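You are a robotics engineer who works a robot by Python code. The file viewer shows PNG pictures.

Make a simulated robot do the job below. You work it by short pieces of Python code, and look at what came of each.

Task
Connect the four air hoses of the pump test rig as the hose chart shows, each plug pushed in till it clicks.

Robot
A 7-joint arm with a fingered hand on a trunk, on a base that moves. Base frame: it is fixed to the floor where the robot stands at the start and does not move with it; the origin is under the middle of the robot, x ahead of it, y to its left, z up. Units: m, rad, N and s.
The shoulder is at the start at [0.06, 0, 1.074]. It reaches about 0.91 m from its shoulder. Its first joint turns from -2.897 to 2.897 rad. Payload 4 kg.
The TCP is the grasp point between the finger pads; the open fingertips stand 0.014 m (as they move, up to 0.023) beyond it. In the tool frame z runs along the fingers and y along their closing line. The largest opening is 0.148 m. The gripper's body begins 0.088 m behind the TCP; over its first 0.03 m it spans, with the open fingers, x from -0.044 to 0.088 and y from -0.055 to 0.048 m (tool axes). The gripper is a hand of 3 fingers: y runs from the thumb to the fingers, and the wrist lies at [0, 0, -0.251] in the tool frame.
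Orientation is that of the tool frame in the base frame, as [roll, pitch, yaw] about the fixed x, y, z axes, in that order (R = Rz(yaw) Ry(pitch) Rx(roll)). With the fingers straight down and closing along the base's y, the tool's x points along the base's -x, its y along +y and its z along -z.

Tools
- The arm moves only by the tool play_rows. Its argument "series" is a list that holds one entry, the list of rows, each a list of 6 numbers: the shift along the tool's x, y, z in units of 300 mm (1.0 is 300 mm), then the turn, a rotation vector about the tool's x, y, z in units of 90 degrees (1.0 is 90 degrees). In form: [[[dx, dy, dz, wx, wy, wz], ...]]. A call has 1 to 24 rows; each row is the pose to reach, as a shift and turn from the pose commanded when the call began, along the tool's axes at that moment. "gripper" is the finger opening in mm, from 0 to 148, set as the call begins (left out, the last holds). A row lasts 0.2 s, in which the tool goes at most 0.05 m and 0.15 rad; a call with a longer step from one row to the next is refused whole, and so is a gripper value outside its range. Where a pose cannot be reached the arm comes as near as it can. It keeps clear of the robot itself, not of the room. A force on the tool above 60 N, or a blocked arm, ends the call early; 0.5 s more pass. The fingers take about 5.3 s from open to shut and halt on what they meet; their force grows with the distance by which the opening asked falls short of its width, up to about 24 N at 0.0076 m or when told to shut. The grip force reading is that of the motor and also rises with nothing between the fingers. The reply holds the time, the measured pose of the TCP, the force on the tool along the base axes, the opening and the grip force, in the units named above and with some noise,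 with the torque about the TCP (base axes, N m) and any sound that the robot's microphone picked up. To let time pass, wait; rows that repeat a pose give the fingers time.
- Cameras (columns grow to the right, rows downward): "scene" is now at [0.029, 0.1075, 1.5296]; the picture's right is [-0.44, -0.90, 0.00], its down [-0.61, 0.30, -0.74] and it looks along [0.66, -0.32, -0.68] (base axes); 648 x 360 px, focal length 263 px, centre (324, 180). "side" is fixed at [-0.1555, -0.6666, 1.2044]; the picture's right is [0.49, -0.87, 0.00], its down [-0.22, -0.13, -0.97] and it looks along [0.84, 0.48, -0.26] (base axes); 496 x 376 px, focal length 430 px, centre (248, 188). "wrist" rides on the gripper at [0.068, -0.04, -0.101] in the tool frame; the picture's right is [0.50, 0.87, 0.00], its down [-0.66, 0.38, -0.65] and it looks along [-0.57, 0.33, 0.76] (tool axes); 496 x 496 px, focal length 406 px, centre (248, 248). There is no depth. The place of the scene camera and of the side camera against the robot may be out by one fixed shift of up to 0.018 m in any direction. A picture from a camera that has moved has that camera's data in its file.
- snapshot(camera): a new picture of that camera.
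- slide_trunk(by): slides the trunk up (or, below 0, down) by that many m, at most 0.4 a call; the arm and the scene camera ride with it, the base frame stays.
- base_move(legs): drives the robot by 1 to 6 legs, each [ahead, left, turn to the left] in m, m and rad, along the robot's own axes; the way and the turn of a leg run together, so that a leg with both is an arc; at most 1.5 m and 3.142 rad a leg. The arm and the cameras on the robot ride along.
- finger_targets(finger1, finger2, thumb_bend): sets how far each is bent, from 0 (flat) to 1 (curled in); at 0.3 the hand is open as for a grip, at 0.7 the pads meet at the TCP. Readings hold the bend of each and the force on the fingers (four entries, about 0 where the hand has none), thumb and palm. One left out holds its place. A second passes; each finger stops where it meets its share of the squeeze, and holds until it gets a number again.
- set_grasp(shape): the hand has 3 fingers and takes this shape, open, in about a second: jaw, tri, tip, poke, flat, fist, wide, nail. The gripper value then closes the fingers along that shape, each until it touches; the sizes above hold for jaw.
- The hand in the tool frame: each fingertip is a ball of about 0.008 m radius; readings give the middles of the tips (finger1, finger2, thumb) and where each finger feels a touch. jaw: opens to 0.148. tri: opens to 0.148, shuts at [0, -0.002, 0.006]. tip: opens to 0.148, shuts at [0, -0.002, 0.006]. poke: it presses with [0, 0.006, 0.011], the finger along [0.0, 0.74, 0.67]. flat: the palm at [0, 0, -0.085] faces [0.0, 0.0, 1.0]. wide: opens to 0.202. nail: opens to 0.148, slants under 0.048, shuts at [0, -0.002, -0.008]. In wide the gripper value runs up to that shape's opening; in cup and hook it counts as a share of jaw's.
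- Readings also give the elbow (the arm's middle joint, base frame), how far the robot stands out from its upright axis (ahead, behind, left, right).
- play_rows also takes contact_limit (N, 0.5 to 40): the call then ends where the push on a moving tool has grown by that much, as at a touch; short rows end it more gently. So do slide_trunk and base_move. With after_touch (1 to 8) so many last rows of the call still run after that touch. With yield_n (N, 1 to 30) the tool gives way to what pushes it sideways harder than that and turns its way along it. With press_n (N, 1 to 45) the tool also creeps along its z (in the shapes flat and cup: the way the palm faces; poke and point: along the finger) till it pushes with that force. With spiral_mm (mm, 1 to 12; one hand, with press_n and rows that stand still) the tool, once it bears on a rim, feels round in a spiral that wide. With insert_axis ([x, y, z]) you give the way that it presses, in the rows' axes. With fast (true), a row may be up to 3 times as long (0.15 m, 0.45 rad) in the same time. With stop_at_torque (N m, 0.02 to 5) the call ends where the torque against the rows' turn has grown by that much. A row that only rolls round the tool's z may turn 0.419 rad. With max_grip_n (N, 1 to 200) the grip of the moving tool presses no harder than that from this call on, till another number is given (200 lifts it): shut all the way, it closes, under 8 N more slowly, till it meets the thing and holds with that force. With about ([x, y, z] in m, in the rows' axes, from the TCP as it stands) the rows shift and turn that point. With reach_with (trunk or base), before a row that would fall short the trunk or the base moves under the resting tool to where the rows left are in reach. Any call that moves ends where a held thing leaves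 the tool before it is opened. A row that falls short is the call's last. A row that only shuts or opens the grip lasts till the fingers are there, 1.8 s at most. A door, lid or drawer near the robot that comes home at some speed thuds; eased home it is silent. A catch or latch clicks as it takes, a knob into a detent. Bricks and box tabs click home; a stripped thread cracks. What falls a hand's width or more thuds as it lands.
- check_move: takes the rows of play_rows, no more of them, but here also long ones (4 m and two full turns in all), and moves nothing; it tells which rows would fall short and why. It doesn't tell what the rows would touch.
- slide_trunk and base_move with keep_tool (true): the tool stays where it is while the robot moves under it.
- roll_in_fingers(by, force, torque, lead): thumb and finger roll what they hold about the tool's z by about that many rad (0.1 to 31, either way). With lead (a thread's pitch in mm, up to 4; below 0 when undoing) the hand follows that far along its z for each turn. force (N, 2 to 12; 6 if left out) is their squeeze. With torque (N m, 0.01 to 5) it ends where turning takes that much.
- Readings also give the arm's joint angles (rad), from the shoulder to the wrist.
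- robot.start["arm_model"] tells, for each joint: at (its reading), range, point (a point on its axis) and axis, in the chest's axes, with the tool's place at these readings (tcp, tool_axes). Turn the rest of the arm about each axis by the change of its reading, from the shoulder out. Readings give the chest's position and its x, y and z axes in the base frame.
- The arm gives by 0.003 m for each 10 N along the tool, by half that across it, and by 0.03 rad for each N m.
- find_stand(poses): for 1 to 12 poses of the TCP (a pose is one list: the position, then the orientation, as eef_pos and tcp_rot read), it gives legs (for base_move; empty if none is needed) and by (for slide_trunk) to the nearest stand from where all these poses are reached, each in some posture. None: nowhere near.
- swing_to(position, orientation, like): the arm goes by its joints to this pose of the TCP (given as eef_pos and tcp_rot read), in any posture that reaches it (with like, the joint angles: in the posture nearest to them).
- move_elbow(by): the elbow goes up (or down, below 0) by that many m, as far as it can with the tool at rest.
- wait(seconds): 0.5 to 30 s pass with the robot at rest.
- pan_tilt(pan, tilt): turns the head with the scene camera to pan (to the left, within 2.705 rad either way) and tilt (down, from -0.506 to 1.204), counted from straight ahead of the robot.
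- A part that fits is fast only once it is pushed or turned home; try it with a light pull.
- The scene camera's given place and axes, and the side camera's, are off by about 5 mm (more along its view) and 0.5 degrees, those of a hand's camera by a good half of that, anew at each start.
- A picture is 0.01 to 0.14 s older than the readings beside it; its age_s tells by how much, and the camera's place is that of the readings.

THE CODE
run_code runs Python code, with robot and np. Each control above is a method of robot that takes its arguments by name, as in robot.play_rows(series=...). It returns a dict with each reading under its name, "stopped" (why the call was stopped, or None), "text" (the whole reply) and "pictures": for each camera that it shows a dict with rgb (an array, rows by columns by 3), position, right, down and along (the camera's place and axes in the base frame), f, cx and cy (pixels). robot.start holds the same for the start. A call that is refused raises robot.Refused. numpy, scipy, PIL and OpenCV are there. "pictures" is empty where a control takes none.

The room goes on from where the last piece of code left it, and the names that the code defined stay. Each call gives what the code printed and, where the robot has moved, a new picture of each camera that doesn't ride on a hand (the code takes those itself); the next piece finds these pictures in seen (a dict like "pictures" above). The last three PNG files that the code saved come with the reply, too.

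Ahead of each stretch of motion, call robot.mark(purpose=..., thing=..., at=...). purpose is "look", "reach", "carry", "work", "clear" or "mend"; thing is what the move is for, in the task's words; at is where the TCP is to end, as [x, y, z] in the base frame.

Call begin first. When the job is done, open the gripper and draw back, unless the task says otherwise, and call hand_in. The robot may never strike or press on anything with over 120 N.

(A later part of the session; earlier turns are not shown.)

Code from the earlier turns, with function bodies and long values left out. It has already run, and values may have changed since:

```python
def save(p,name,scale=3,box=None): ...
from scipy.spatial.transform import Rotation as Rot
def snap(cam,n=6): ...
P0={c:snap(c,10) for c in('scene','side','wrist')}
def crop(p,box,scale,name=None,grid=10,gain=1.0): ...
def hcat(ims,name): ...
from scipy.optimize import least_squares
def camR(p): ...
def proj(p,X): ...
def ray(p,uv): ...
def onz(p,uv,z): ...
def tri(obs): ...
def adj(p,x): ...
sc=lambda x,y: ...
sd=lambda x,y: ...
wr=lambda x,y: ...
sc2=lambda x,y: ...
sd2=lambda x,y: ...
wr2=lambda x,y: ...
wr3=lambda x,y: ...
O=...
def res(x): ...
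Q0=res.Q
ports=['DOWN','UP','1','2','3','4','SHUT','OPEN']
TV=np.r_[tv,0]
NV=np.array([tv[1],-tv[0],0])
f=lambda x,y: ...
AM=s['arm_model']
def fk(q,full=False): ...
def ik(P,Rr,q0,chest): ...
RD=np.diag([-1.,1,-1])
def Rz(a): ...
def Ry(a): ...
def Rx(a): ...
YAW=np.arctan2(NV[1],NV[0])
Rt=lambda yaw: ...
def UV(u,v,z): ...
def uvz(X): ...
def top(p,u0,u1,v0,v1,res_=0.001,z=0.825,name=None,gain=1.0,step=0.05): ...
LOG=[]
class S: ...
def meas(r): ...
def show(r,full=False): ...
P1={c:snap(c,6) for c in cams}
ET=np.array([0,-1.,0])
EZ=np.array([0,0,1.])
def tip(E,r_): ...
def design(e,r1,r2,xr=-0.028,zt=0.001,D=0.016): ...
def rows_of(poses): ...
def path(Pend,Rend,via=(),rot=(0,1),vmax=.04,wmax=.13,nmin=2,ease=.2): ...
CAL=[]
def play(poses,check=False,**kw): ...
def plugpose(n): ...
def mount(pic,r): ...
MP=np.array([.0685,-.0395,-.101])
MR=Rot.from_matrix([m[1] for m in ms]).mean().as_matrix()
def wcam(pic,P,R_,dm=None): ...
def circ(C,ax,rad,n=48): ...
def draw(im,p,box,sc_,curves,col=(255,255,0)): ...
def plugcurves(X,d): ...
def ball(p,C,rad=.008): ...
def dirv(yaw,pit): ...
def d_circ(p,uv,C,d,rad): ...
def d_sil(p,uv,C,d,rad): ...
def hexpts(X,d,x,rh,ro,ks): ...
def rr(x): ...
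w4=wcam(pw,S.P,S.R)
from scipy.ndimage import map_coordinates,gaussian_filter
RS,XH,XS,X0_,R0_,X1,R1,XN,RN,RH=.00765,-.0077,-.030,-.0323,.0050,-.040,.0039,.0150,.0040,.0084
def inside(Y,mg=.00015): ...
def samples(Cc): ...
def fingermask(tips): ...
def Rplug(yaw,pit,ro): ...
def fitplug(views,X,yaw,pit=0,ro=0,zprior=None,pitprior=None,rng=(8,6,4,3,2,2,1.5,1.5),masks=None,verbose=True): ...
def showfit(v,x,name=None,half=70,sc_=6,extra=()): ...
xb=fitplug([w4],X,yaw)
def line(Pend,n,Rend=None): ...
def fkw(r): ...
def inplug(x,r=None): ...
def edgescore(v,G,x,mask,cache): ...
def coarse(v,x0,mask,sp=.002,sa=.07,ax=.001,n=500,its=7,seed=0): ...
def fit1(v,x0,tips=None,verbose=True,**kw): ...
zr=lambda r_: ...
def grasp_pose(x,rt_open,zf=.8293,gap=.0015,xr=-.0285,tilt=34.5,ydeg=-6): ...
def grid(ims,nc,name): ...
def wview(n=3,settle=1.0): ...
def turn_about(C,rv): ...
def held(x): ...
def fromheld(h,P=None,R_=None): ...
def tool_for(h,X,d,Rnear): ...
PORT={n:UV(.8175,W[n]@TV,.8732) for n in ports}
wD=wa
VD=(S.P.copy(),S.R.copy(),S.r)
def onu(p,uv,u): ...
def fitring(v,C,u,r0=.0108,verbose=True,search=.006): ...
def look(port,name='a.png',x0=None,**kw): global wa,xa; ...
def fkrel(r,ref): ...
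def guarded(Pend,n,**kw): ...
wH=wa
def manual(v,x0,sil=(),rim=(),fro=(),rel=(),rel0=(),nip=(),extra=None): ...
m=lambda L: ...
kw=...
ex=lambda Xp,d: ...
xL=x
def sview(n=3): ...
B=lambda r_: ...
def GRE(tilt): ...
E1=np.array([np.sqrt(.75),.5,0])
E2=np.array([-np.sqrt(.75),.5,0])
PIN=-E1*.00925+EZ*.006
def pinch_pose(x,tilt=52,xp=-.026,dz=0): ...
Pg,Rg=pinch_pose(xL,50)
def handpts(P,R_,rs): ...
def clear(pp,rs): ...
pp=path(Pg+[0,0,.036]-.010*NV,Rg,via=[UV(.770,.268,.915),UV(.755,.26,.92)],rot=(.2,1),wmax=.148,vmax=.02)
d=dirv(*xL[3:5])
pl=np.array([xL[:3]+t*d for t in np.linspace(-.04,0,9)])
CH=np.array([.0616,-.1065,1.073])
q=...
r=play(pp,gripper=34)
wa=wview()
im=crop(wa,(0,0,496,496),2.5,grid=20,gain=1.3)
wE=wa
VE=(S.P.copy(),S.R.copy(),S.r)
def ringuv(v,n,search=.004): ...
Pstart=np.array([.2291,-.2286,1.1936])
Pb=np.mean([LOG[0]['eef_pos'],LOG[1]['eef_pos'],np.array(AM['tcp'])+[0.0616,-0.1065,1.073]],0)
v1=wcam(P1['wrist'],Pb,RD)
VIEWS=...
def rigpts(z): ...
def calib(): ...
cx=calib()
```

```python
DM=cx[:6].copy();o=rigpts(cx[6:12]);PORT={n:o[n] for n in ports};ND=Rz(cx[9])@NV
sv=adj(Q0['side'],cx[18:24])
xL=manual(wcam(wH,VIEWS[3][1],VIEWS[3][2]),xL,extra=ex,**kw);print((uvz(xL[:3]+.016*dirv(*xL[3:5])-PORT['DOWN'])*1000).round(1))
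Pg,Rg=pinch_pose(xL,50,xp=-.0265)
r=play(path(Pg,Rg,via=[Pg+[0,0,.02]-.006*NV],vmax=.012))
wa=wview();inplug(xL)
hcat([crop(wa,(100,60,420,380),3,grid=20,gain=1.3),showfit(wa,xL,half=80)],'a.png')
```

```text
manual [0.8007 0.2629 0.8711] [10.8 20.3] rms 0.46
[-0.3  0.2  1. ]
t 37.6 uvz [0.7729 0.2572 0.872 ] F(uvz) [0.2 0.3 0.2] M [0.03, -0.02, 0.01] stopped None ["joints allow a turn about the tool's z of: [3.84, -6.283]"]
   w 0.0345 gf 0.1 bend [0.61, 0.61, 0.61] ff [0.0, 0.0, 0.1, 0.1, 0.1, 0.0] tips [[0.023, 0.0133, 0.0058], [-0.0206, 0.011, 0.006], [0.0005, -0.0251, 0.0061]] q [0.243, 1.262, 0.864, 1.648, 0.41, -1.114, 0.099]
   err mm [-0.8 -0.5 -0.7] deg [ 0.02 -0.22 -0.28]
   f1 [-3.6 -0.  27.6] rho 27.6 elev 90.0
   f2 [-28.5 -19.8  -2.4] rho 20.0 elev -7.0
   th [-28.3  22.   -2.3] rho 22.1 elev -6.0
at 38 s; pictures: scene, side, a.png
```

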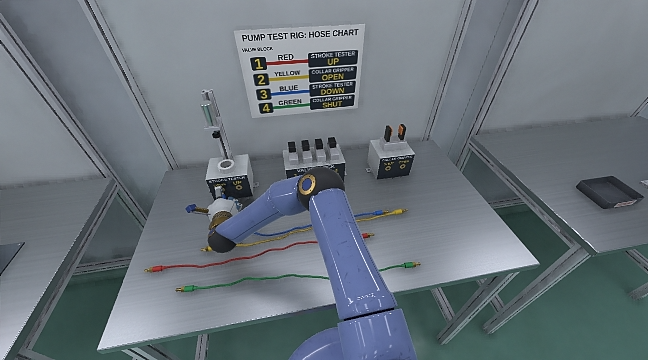

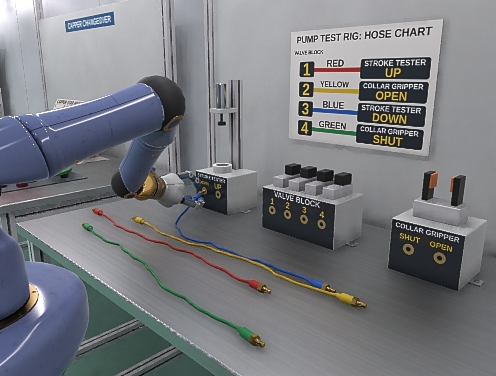

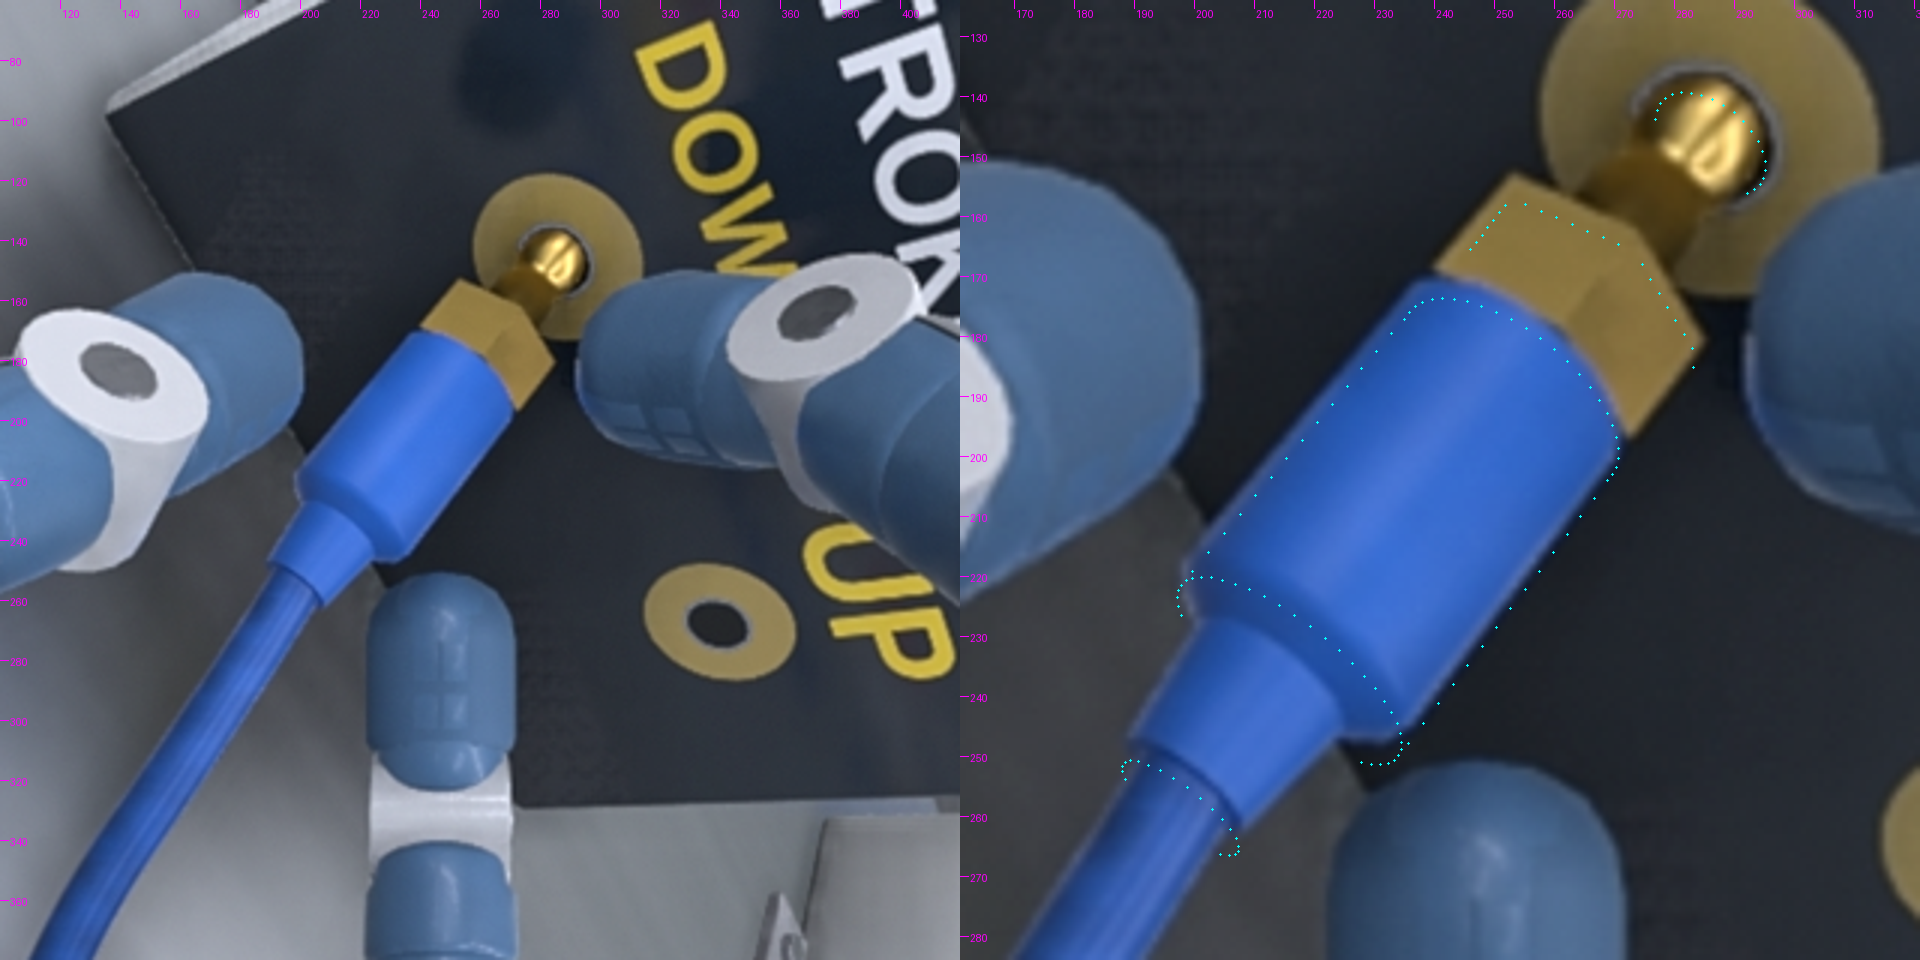

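```python
def inside(Y,mg=.00015):
    x=Y[...,0];rho=np.hypot(Y[...,1],Y[...,2]);an=np.arctan2(Y[...,2],Y[...,1])
    rad=np.where(x>XN,-1,np.where(x>0,RN*.95,np.where(x>XH,RH*.866/np.cos(an%(np.pi/3)-np.pi/6),np.interp(x,[-.1,X1-1e-5,X1,X0_,XS],[.008,.0031,R1,R0_,RS]))))
    return rho<rad-mg
def samples(Cc):
    pts=[];tan=[]
    def ring(x,r_,n):
        for t in np.linspace(0,2*np.pi,n,endpoint=False): pts.append([x,r_*np.cos(t),r_*np.sin(t)]);tan.append([0,-np.sin(t),np.cos(t)])
    ring(XS,RS,36);ring(XH-.0001,RS,48);ring(X1,R1,28);ring(XN,RN,20)
    a0=np.arctan2(Cc[2],Cc[1]);rc=np.hypot(Cc[1],Cc[2])
    def sil(xa_,ra,xb_,rb,n):
        k=(rb-ra)/(xb_-xa_);c=(ra+k*(Cc[0]-xa_))/rc
        if abs(c)<1:
            for t in(a0+np.arccos(c),a0-np.arccos(c)):
                for f_ in np.linspace(.08,.92,n):
                    r_=ra+(rb-ra)*f_;pts.append([xa_+(xb_-xa_)*f_,r_*np.cos(t),r_*np.sin(t)]);tan.append([1,k*np.cos(t),k*np.sin(t)])
    sil(XS,RS,XH,RS,18);sil(X1,R1,X0_,R0_,7);sil(0,RN,.007,RN,5)
    for k in range(6):
        A=np.array([0,RH*np.cos(k*np.pi/3),RH*np.sin(k*np.pi/3)]);B_=np.array([0,RH*np.cos((k+1)*np.pi/3),RH*np.sin((k+1)*np.pi/3)])
        for f_ in np.linspace(.12,.88,7): pts.append(A+(B_-A)*f_);tan.append((B_-A)/RH)
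        for f_ in np.linspace(.15,.85,4): pts.append(A+[XH*f_,0,0]);tan.append([1,0,0])
    pts=np.array(pts);tan=np.array(tan,float);dv=Cc-pts;dv/=np.linalg.norm(dv,axis=1)[:,None]
    Y=pts[:,None]+dv[:,None]*np.linspace(.0007,.08,160)[None,:,None]
    ok=~inside(Y).any(1);return pts[ok],tan[ok]
xa=fit1(wa,xL,S.r['fingertips'],sp=.001,sa=.03);inplug(xa);C,_=fitring(wa,PORT['DOWN'],PORT['DOWN']@NV,search=.002);fitring(wa,PORT['UP'],PORT['UP']@NV,search=.002);print(uvz(PORT['DOWN']),(uvz(xa[:3]+.016*dirv(*xa[3:5])-C)*1000).round(1))
i0=showfit(wa,xa,half=80);wF=wa;xF=xa.copy()
r=robot.finger_targets(finger1=0.665,finger2=0.70,thumb_bend=0.70);show(r)
wa=wview();xa=fit1(wa,xa,S.r['fingertips'],sp=.002,sa=.06);inplug(xa)
hcat([i0,showfit(wa,xa,half=80)],'a.png')
```

```text
plug [0.8001 0.2644 0.8721] yaw 10.0 pitch 18.6 roll 2.2 score 0.69
   f1 [-4.4 -1.8 26.5] rho 26.5 elev 86.0
   f2 [-28.1 -21.8  -4.3] rho 22.2 elev -11.0
   th [-28.5  20.   -4. ] rho 20.4 elev -11.0
ring [0.8158 0.2656 0.8756] r 0.0112 n 52 mad 0.003
ring [0.8159 0.2054 0.8757] r 0.01117 n 90 mad 0.049
[0.8158 0.2655 0.8757] [-0.7  1.4  1.5]
t 38.8 uvz [0.7727 0.2574 0.8719] F(uvz) [-0.8  0.9 -0.5] M [0.02, 0.02, -0.04] stopped None ['mean force: [-0.08, 0.04, -0.01]', 'touch: [-, [-0.0129, 0.006, 0.0085], [-0.004, -0.006, 0.0091]]']
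   w 0.0082 gf 3.8 bend [0.66, 0.62, 0.7] ff [0.0, 3.0, 0.0, 0.1, 3.2, 0.0] tips [[0.0139, 0.008, 0.0065], [-0.0172, 0.0111, 0.0092], [0.0001, -0.0114, 0.0077]] q [0.243, 1.262, 0.864, 1.649, 0.41, -1.112, 0.099]
   err mm [-1.1 -0.3 -0.8] deg [ 0.04 -0.15 -0.19]
plug [0.7967 0.263  0.875 ] yaw 16.31 pitch 20.69 roll -4.7 score 0.33
   f1 [-7.5  0.3 14.2] rho 14.2 elev 89.0
   f2 [-23.5 -17.2  -6.3] rho 18.4 elev -20.0
   th [-19.7  10.8  -3.5] rho 11.3 elev -18.0
at 39 s; pictures: scene, side, a.png
```

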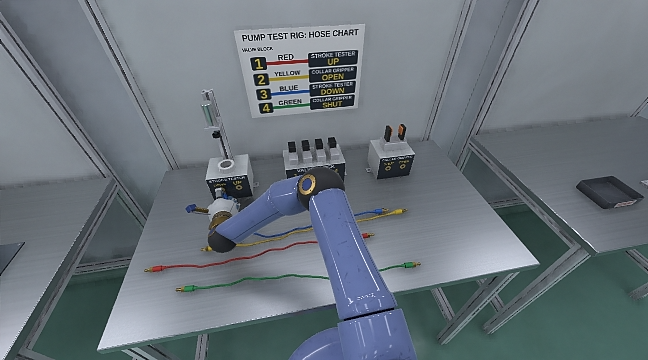

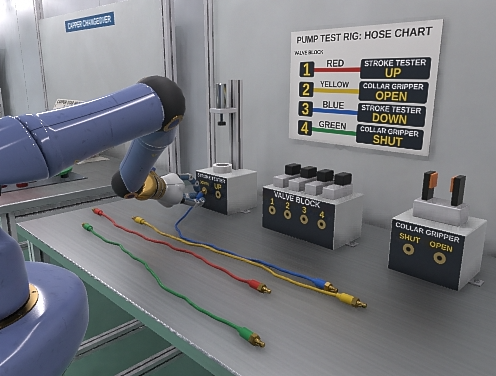

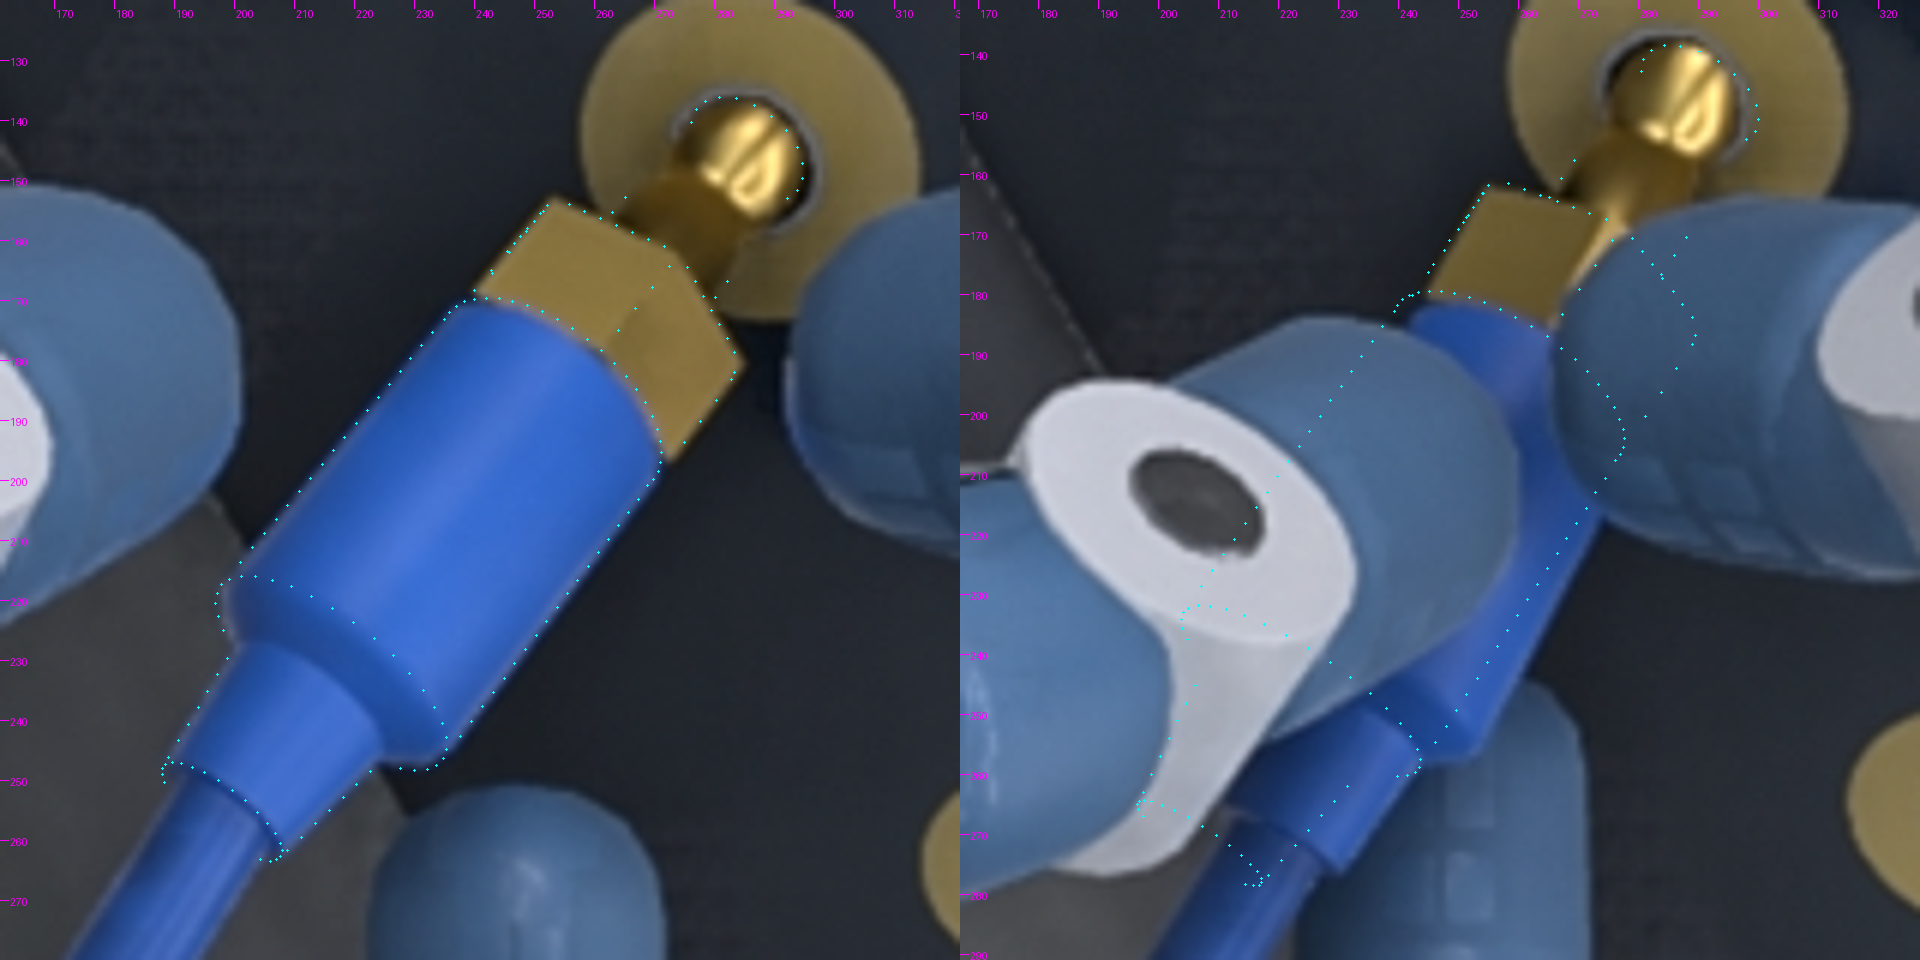

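```python
r=robot.wait(seconds=1);show(r)
wa=wview();x0=xF.copy();x0[3]+=.12;x0[:3]=xF[:3]+.016*dirv(*xF[3:5])-.016*dirv(*x0[3:5]);xa=fit1(wa,x0,S.r['fingertips'],sp=.0015,sa=.06);inplug(xa)
hcat([crop(wa,(100,60,420,380),3,grid=20,gain=1.3),showfit(wa,xa,half=80)],'a.png')
```

```text
t 40.3 uvz [0.7728 0.2576 0.872 ] F(uvz) [-0.1  1.1  0.1] M [-0.03, 0.0, 0.04] stopped None ['mean force: [0.21, 1.26, 0.31]', 'touch: [-, [-0.0179, 0.0069, 0.0098], [-0.004, -0.0006, 0.0061]]']
   w 0.0028 gf 5.7 bend [0.66, 0.59, 0.73] ff [0.0, 5.3, 0.1, 0.1, 6.4, 0.0] tips [[0.0139, 0.008, 0.0065], [-0.0211, 0.0124, 0.0112], [-0.0002, -0.0046, 0.0041]] q [0.243, 1.262, 0.864, 1.648, 0.41, -1.112, 0.099]
   err mm [-1.  -0.2 -0.7] deg [-0.04 -0.23 -0.21]
plug [0.8022 0.261  0.8722] yaw 22.2 pitch 18.23 roll -9.5 score 0.6
   f1 [-11.3   5.5  17.8] rho 18.6 elev 73.0
   f2 [-28.7 -14.4  -6. ] rho 15.6 elev -23.0
   th [-23.7  10.9   4.3] rho 11.7 elev 22.0
at 40 s; pictures: scene, side, a.png
```

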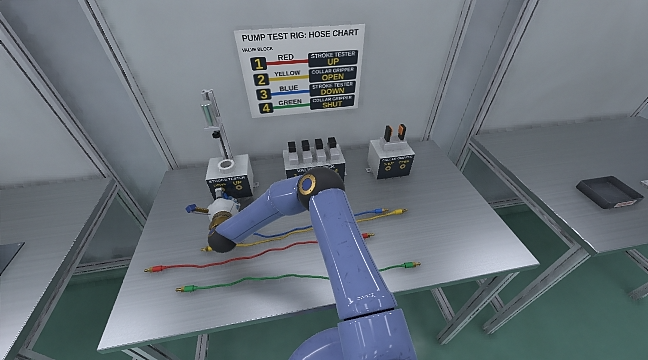

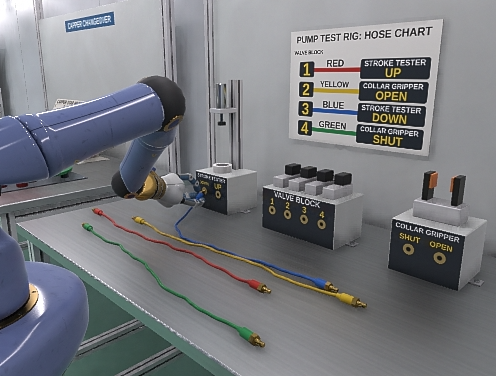

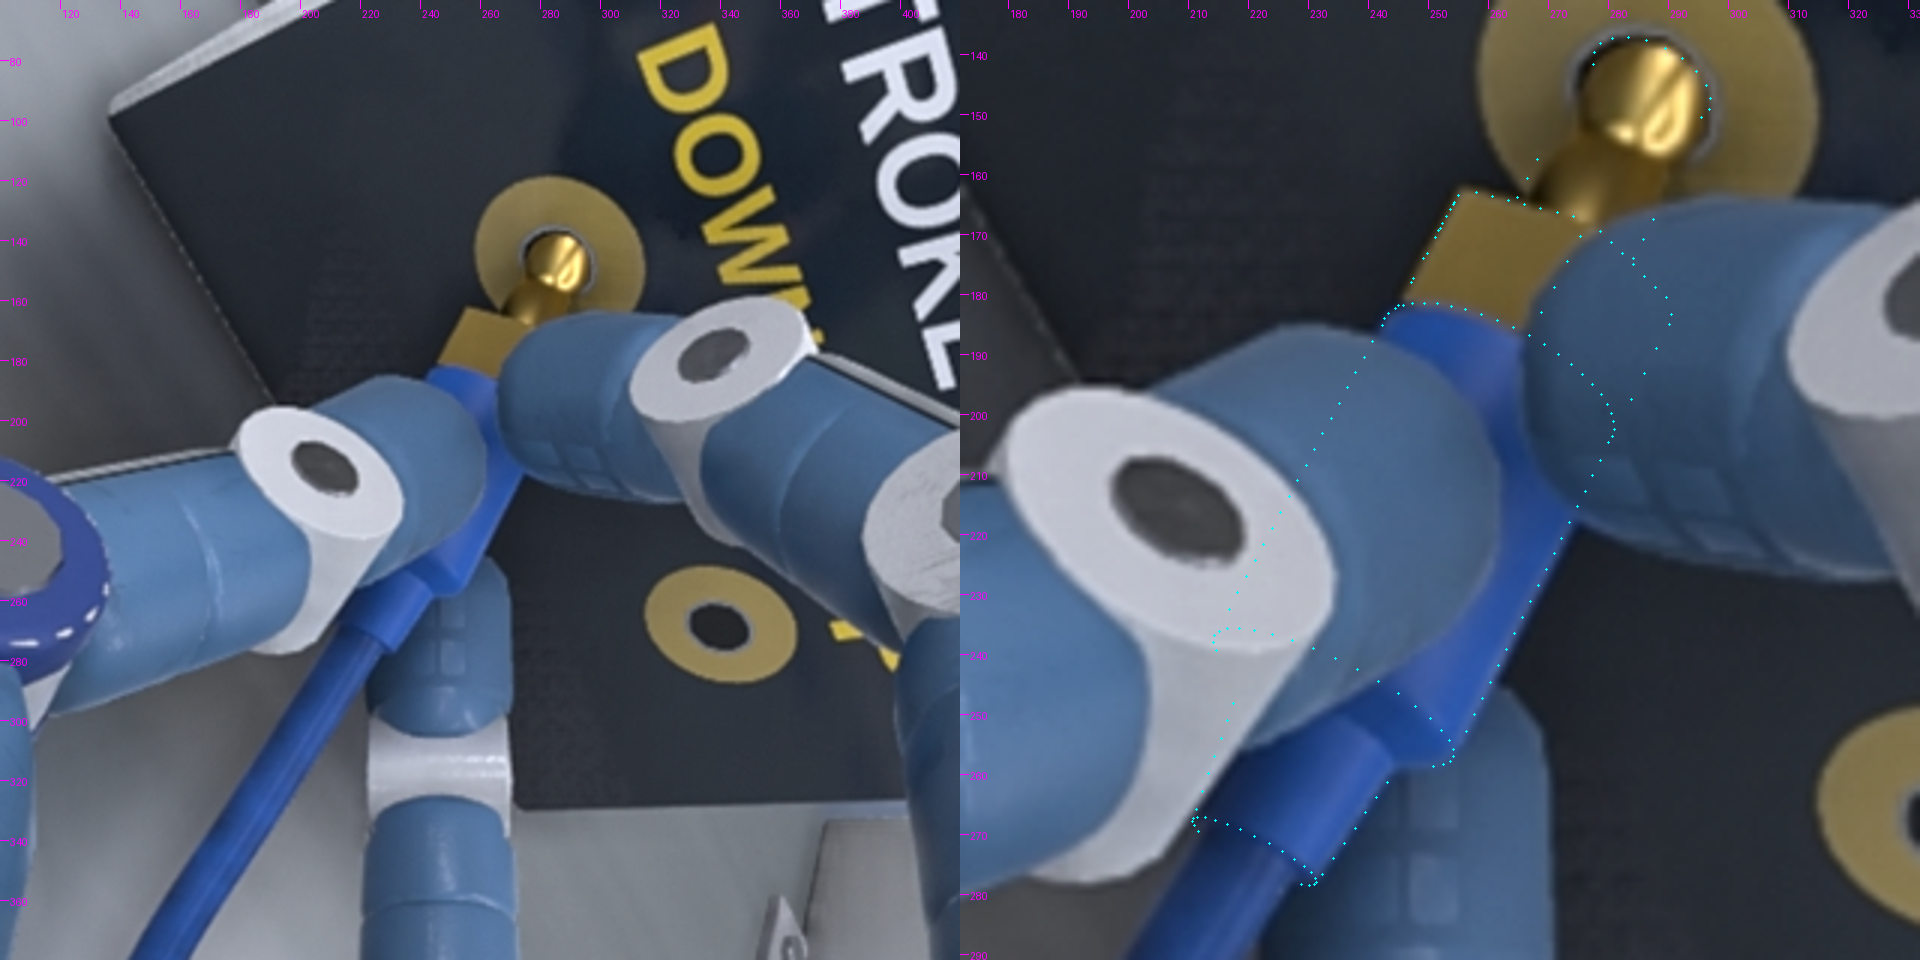

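```python
H=held(xa)
Pn,Rn=tool_for(H,PORT['DOWN']-.018*ND,ND,S.R)
def arc(Pn,Rn,pt,n):
    """rows that move the tool point pt on a straight line"""
    a=S.P+S.R@pt;b=Pn+Rn@pt;rv=Rot.from_matrix(Rn@S.R.T).as_rotvec();o=[]
    for i in range(1,n+1):
        f_=i/n;f_=.5*f_+.5*f_*f_*(3-2*f_);R_=Rot.from_rotvec(rv*f_).as_matrix()@S.R;o.append((a+(b-a)*f_-R_@pt,R_))
    return o
r=play(arc(Pn,Rn,H[0]+.016*H[1][:,0],8))
def look(port,name='a.png',x0=None,**kw):
    global wa,xa,C
    wa=wview();kw=dict(dict(sp=.0015,sa=.06),**kw);xa=fit1(wa,fromheld(H) if x0 is None else x0,S.r['fingertips'],**kw);inplug(xa)
    try: C,_=fitring(wa,PORT[port],PORT[port]@NV,search=.0014)
    except Exception as e: C=PORT[port]
    print('   tip-port mm',(uvz(xa[:3]+.016*dirv(*xa[3:5])-PORT[port])*1000).round(1),'ring-port',(uvz(C-PORT[port])*1000).round(1))
    box=(170,100,360,300);im=crop(wa,box,4.8,grid=20,gain=1.4);draw(im,wa,np.array(box),4.8,[circ(PORT[port],NV,.0112)])
    hcat([im,showfit(wa,xa,half=80)],name)
    q=sview();c=proj(q,PORT[port]-.02*ND);hw=int(.055*q['f']/((PORT[port]-q['position'])@q['along']));box=(int(c[0])-hw,int(c[1])-hw*2//3,int(c[0])+hw,int(c[1])+hw*2//3);k=350/hw
    hcat([crop(q,box,k,gain=1.6),draw(crop(q,box,k,gain=1.6),q,np.array(box),k,plugcurves(xa[:3],dirv(*xa[3:5])))],'b.png')
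look('DOWN',sa=.1)
```

```text
t 42.4 uvz [0.7719 0.2722 0.8847] F(uvz) [ 0.2 -0.3 -1. ] M [-0.03, -0.01, 0.02] stopped None ['touch: [-, [-0.0179, 0.0068, 0.0083], [-0.0038, 0.0007, 0.006]]', "joints allow a turn about the tool's z of: [3.84, -2.793]"]
   w 0.0024 gf 4.7 bend [0.66, 0.59, 0.73] ff [0.0, 5.3, 0.1, 0.0, 5.3, 0.1] tips [[0.0139, 0.008, 0.0065], [-0.0225, 0.0109, 0.0114], [-0.0006, -0.0024, 0.0034]] q [0.063, 1.283, 1.019, 1.255, 1.087, -1.25, -0.26]
   err mm [ 0.2 -0.4 -0.5] deg [-0.01  0.24 -0.22]
plug [0.7974 0.2632 0.8755] yaw -2.24 pitch 0.42 roll 3.1 score 0.62
   f1 [-11.1   6.1  18.4] rho 19.4 elev 72.0
   f2 [-28.9 -12.2  -8.1] rho 14.7 elev -34.0
   th [-24.2   9.8   6.4] rho 11.7 elev 33.0
ring [0.8158 0.2659 0.8768] r 0.01116 n 66 mad 0.005
   tip-port mm [-2.3 -2.9 -0.1] ring-port [-0.   0.4  1. ]
at 42 s; pictures: scene, side, a.png, b.png
```

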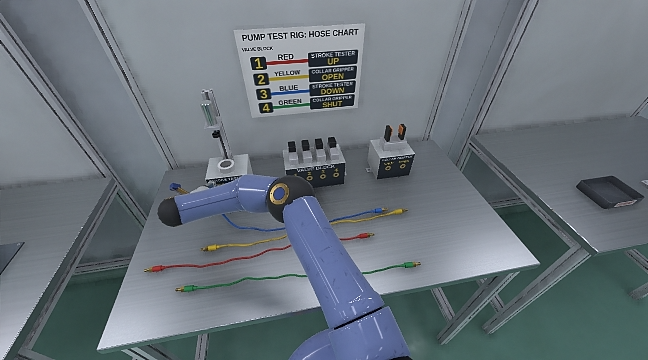

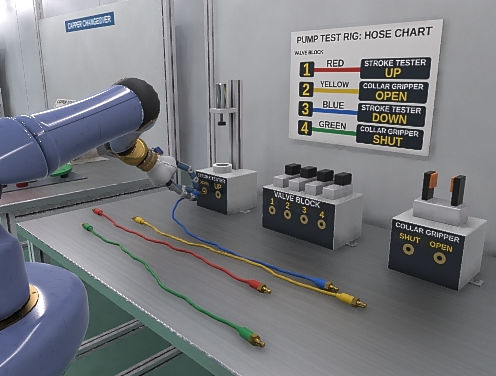

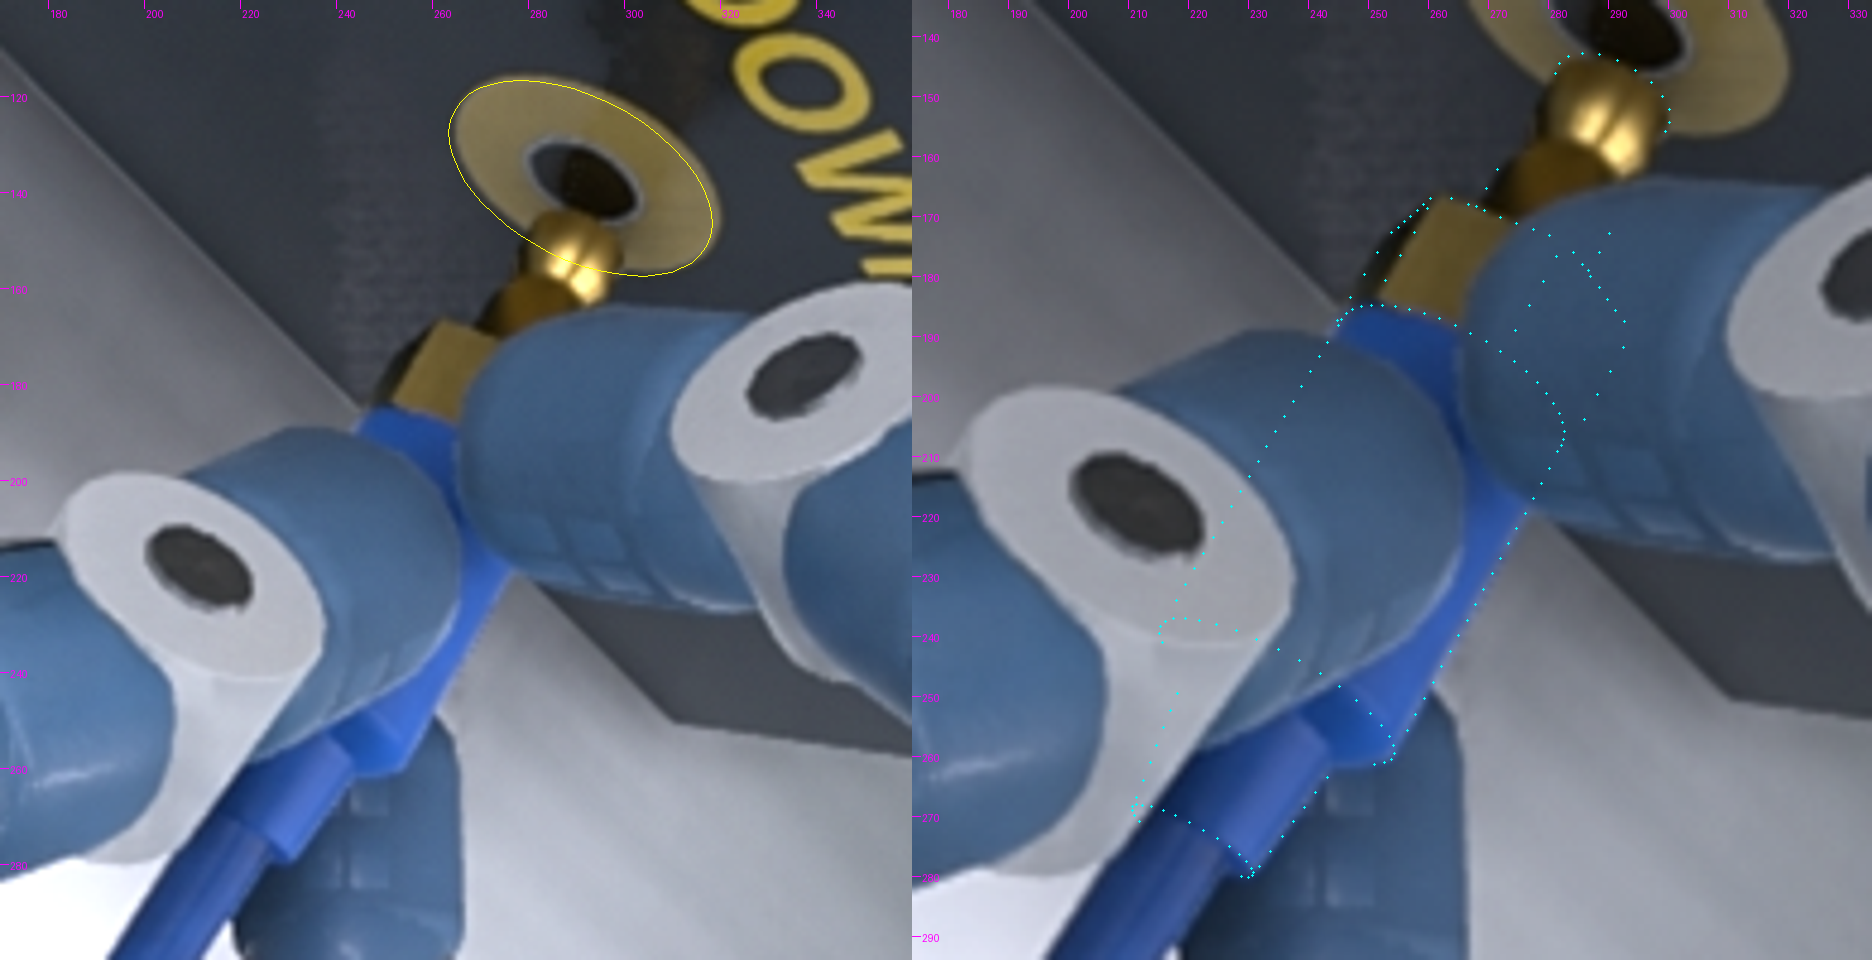

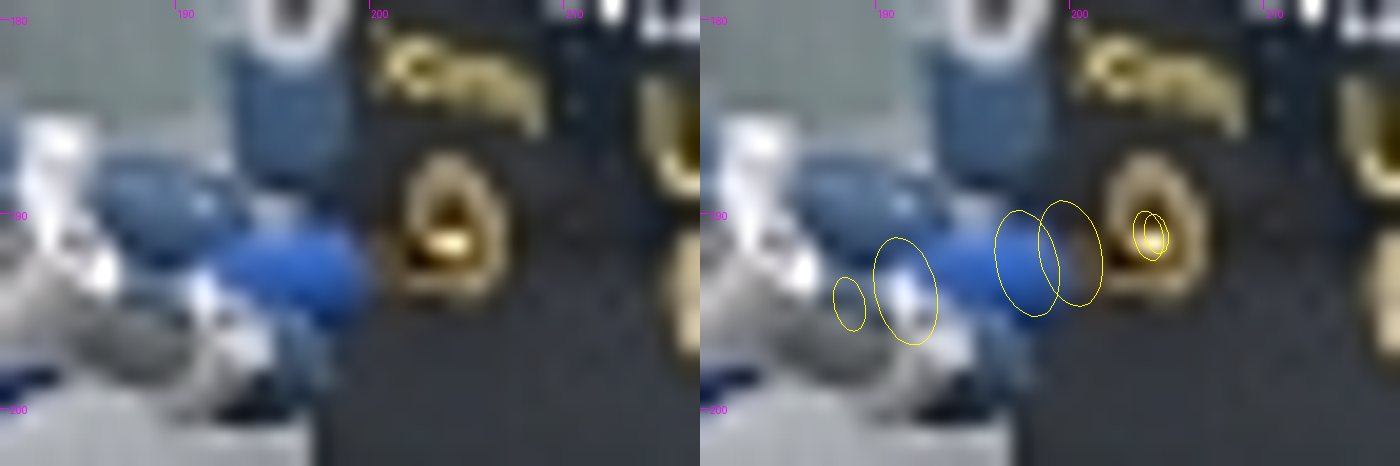

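```python
GAM=1.0
def fitplug(views,X,yaw,pit=0,ro=0,zprior=None,pitprior=None,rng=(8,6,4,3,2,2,1.5,1.5),masks=None,verbose=True,prior=None):
    x=np.r_[X,yaw,pit,ro];ims=[gaussian_filter((v['rgbf']+4)**GAM,(.5,.5,0)) for v in views]
    for g in rng:
        obs=[];score=0
        for i,(v,I) in enumerate(zip(views,ims)):
            Rp=Rplug(*x[3:]);pts,tan=samples(Rp.T@(v['position']-x[:3]))
            uv=proj(v,x[:3]+pts@Rp.T);tg=proj(v,x[:3]+(pts+tan*1e-4)@Rp.T)-uv;tg/=np.linalg.norm(tg,axis=1)[:,None];nn=np.c_[tg[:,1],-tg[:,0]]
            ok=(uv>3).all(1)&(uv[:,0]<I.shape[1]-3)&(uv[:,1]<I.shape[0]-3)
            if masks and masks[i] is not None: ok&=masks[i][np.clip(uv[:,1].astype(int),0,495),np.clip(uv[:,0].astype(int),0,495)]==0
            pts,uv,nn=pts[ok],uv[ok],nn[ok]
            ts=np.arange(-g-.5,g+.51,.125);Q=uv[:,None]+nn[:,None]*ts[None,:,None]-.5
            pr=np.stack([map_coordinates(I[...,c],[Q[...,1],Q[...,0]],order=3,mode='nearest') for c in range(3)],-1).clip(1e-3)
            gr=np.linalg.norm(pr[:,8:]-pr[:,:-8],axis=-1);tm=ts[4:-4];ps_=pr**(.5/GAM);gs=np.linalg.norm(ps_[:,8:]-ps_[:,:-8],axis=-1)
            j=(gr*np.exp(-.5*(tm/(3*g))**2)).argmax(1);mag=gs[np.arange(len(j)),j]
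            w=np.minimum(mag/1.5,1)*((j>0)&(j<len(tm)-1))
            score+=(w*np.exp(-.5*(tm[j]/.5)**2)).sum()/len(w)
            obs.append((v,pts,uv+nn*tm[j][:,None],nn,w))
        def rr(x):
            Rp=Rplug(*x[3:]);o=[((proj(v,x[:3]+pts@Rp.T)-t)*nn).sum(1)*w for v,pts,t,nn,w in obs]
            if zprior is not None:o.append(np.ones(30)*(x[2]-zprior)/.004)
            if pitprior is not None:o.append(np.ones(10)*(x[4]-pitprior)/.1)
            if prior is not None:o.append(prior(x))
            o.append((x[:3]-X)/.05)
            return np.concatenate(o)
        so=least_squares(rr,x,x_scale=[.001]*3+[.03]*3,loss='cauchy',f_scale=max(.35,g/5));x=so.x
    if verbose: print('plug',uvz(x[:3]),'yaw',np.degrees(x[3]-YAW).round(2),'pitch',np.degrees(x[4]).round(2),'roll',np.degrees(x[5]).round(1),'score',round(score/len(views),2))
    fitplug.score=score/len(views)
    return x
wH2=wcam(wH,VIEWS[3][1],VIEWS[3][2]);tH=[[0.0074, 0.0019, 0.0045], [-0.0077, 0.0012, 0.005], [-0.0001, -0.0096, 0.005]]
for GAM in(.5,1,1.5,2.2):
    print(GAM)
    for v,x,tp in((w4,xb,None),(wH2,xL,tH),(wF,xF,None),(wa,xa,S.r['fingertips'])):
        x=fitplug([v],x[:3],*x[3:],masks=[fingermask(tp) if tp else None],rng=(2,1.5,1.5,1.25,1.25));print('      ',(uvz(x[:3]+.016*dirv(*x[3:5])-PORT['DOWN'])*1000).round(1))
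```

```text
0.5
plug [0.6584 0.4158 0.8277] yaw 89.53 pitch -0.06 roll -0.2 score 0.75
       [-157.2  166.3  -48. ]
plug [0.7986 0.2625 0.8727] yaw 11.09 pitch 21.07 roll -0.2 score 0.67
       [-2.5 -0.2  2.7]
plug [0.8001 0.2644 0.8721] yaw 9.97 pitch 18.59 roll 2.1 score 0.64
       [-0.7  1.5  1.4]
plug [0.7975 0.2632 0.8755] yaw -2.11 pitch 0.5 roll 3.2 score 0.58
       [-2.3 -2.9 -0.1]
1
plug [0.6585 0.4153 0.8279] yaw 89.56 pitch -0.19 roll -0.2 score 0.76
       [-157.1  165.8  -47.9]
plug [0.7991 0.2626 0.8725] yaw 11.13 pitch 21.09 roll -0.8 score 0.68
       [-2.  -0.   2.5]
plug [0.8003 0.2643 0.8719] yaw 10.05 pitch 18.67 roll 1.9 score 0.66
       [-0.5  1.4  1.3]
plug [0.7974 0.2632 0.8755] yaw -2.37 pitch 0.34 roll 3.7 score 0.59
       [-2.4 -3.  -0.1]
1.5
plug [0.6585 0.415  0.828 ] yaw 89.58 pitch -0.28 roll -0.3 score 0.77
       [-157.1  165.4  -47.8]
plug [0.7994 0.2627 0.8723] yaw 11.14 pitch 21.13 roll -1.1 score 0.68
       [-1.7  0.1  2.3]
plug [0.8005 0.2642 0.8718] yaw 10.19 pitch 18.92 roll 1.6 score 0.68
       [-0.3  1.3  1.3]
plug [0.7974 0.2632 0.8755] yaw -2.57 pitch 0.14 roll 4.0 score 0.6
       [-2.4 -3.  -0.2]
2.2
plug [0.6586 0.4147 0.8281] yaw 89.61 pitch -0.33 roll -0.3 score 0.77
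       [-157.1  165.2  -47.7]
plug [0.7999 0.2629 0.8721] yaw 11.12 pitch 21.2 roll -1.1 score 0.67
       [-1.2  0.2  2.1]
plug [0.801  0.264  0.8715] yaw 10.47 pitch 19.43 roll 1.3 score 0.69
       [0.1 1.2 1.1]
plug [0.7974 0.2632 0.8755] yaw -2.5 pitch 0.21 roll 4.4 score 0.56
       [-2.4 -3.1 -0.2]
at 42 s; pictures: none, as the robot has not moved
```

```python
GAM=2.0
xa=x.copy();xa[:3]+=.0004*ray(wa,proj(wa,xa[:3]));H=held(xa)
Pn,Rn=tool_for(H,C-.0178*ND,ND,S.R)
robot.mark(purpose='work',thing='blue hose plug into stroke tester DOWN',at=(Pn+.018*ND).tolist())
pp=line(Pn,2,Rn)+[(Pn+ND*.001*i,Rn) for i in(.3,1,2,3,4,5,5.5,5.5)]
r=play(pp)
look('DOWN')
```

```text
t 44.5 uvz [0.7769 0.273  0.8862] F(uvz) [-0.8  0.5 -0.7] M [-0.04, 0.04, 0.05] stopped None ['touch: [-, [-0.0177, 0.0076, 0.0092], [-0.0043, 0.0013, 0.0072]]', "joints allow a turn about the tool's z of: [4.014, -2.793]"]
   w 0.0024 gf 5.6 bend [0.66, 0.59, 0.73] ff [0.0, 5.2, 0.1, 0.0, 5.8, 0.0] tips [[0.0139, 0.008, 0.0065], [-0.0225, 0.0109, 0.0114], [-0.0006, -0.0024, 0.0034]] q [0.079, 1.276, 1.019, 1.267, 1.077, -1.21, -0.288]
   err mm [-0.3 -1.3 -0.7] deg [-0.15 -0.06 -0.53]
plug [0.802  0.2659 0.8762] yaw -5.38 pitch -8.15 roll 5.0 score 0.43
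   f1 [-13.    5.3  17.6] rho 18.4 elev 73.0
   f2 [-24.9 -14.7 -11. ] rho 18.4 elev -37.0
   th [-24.6   7.7   3.8] rho 8.6 elev 26.0
ring [0.8158 0.2664 0.8769] r 0.01117 n 38 mad 0.025
   tip-port mm [ 2.  -1.1 -1.8] ring-port [-0.   0.9  1.1]
at 45 s; pictures: scene, side, a.png, b.png
```

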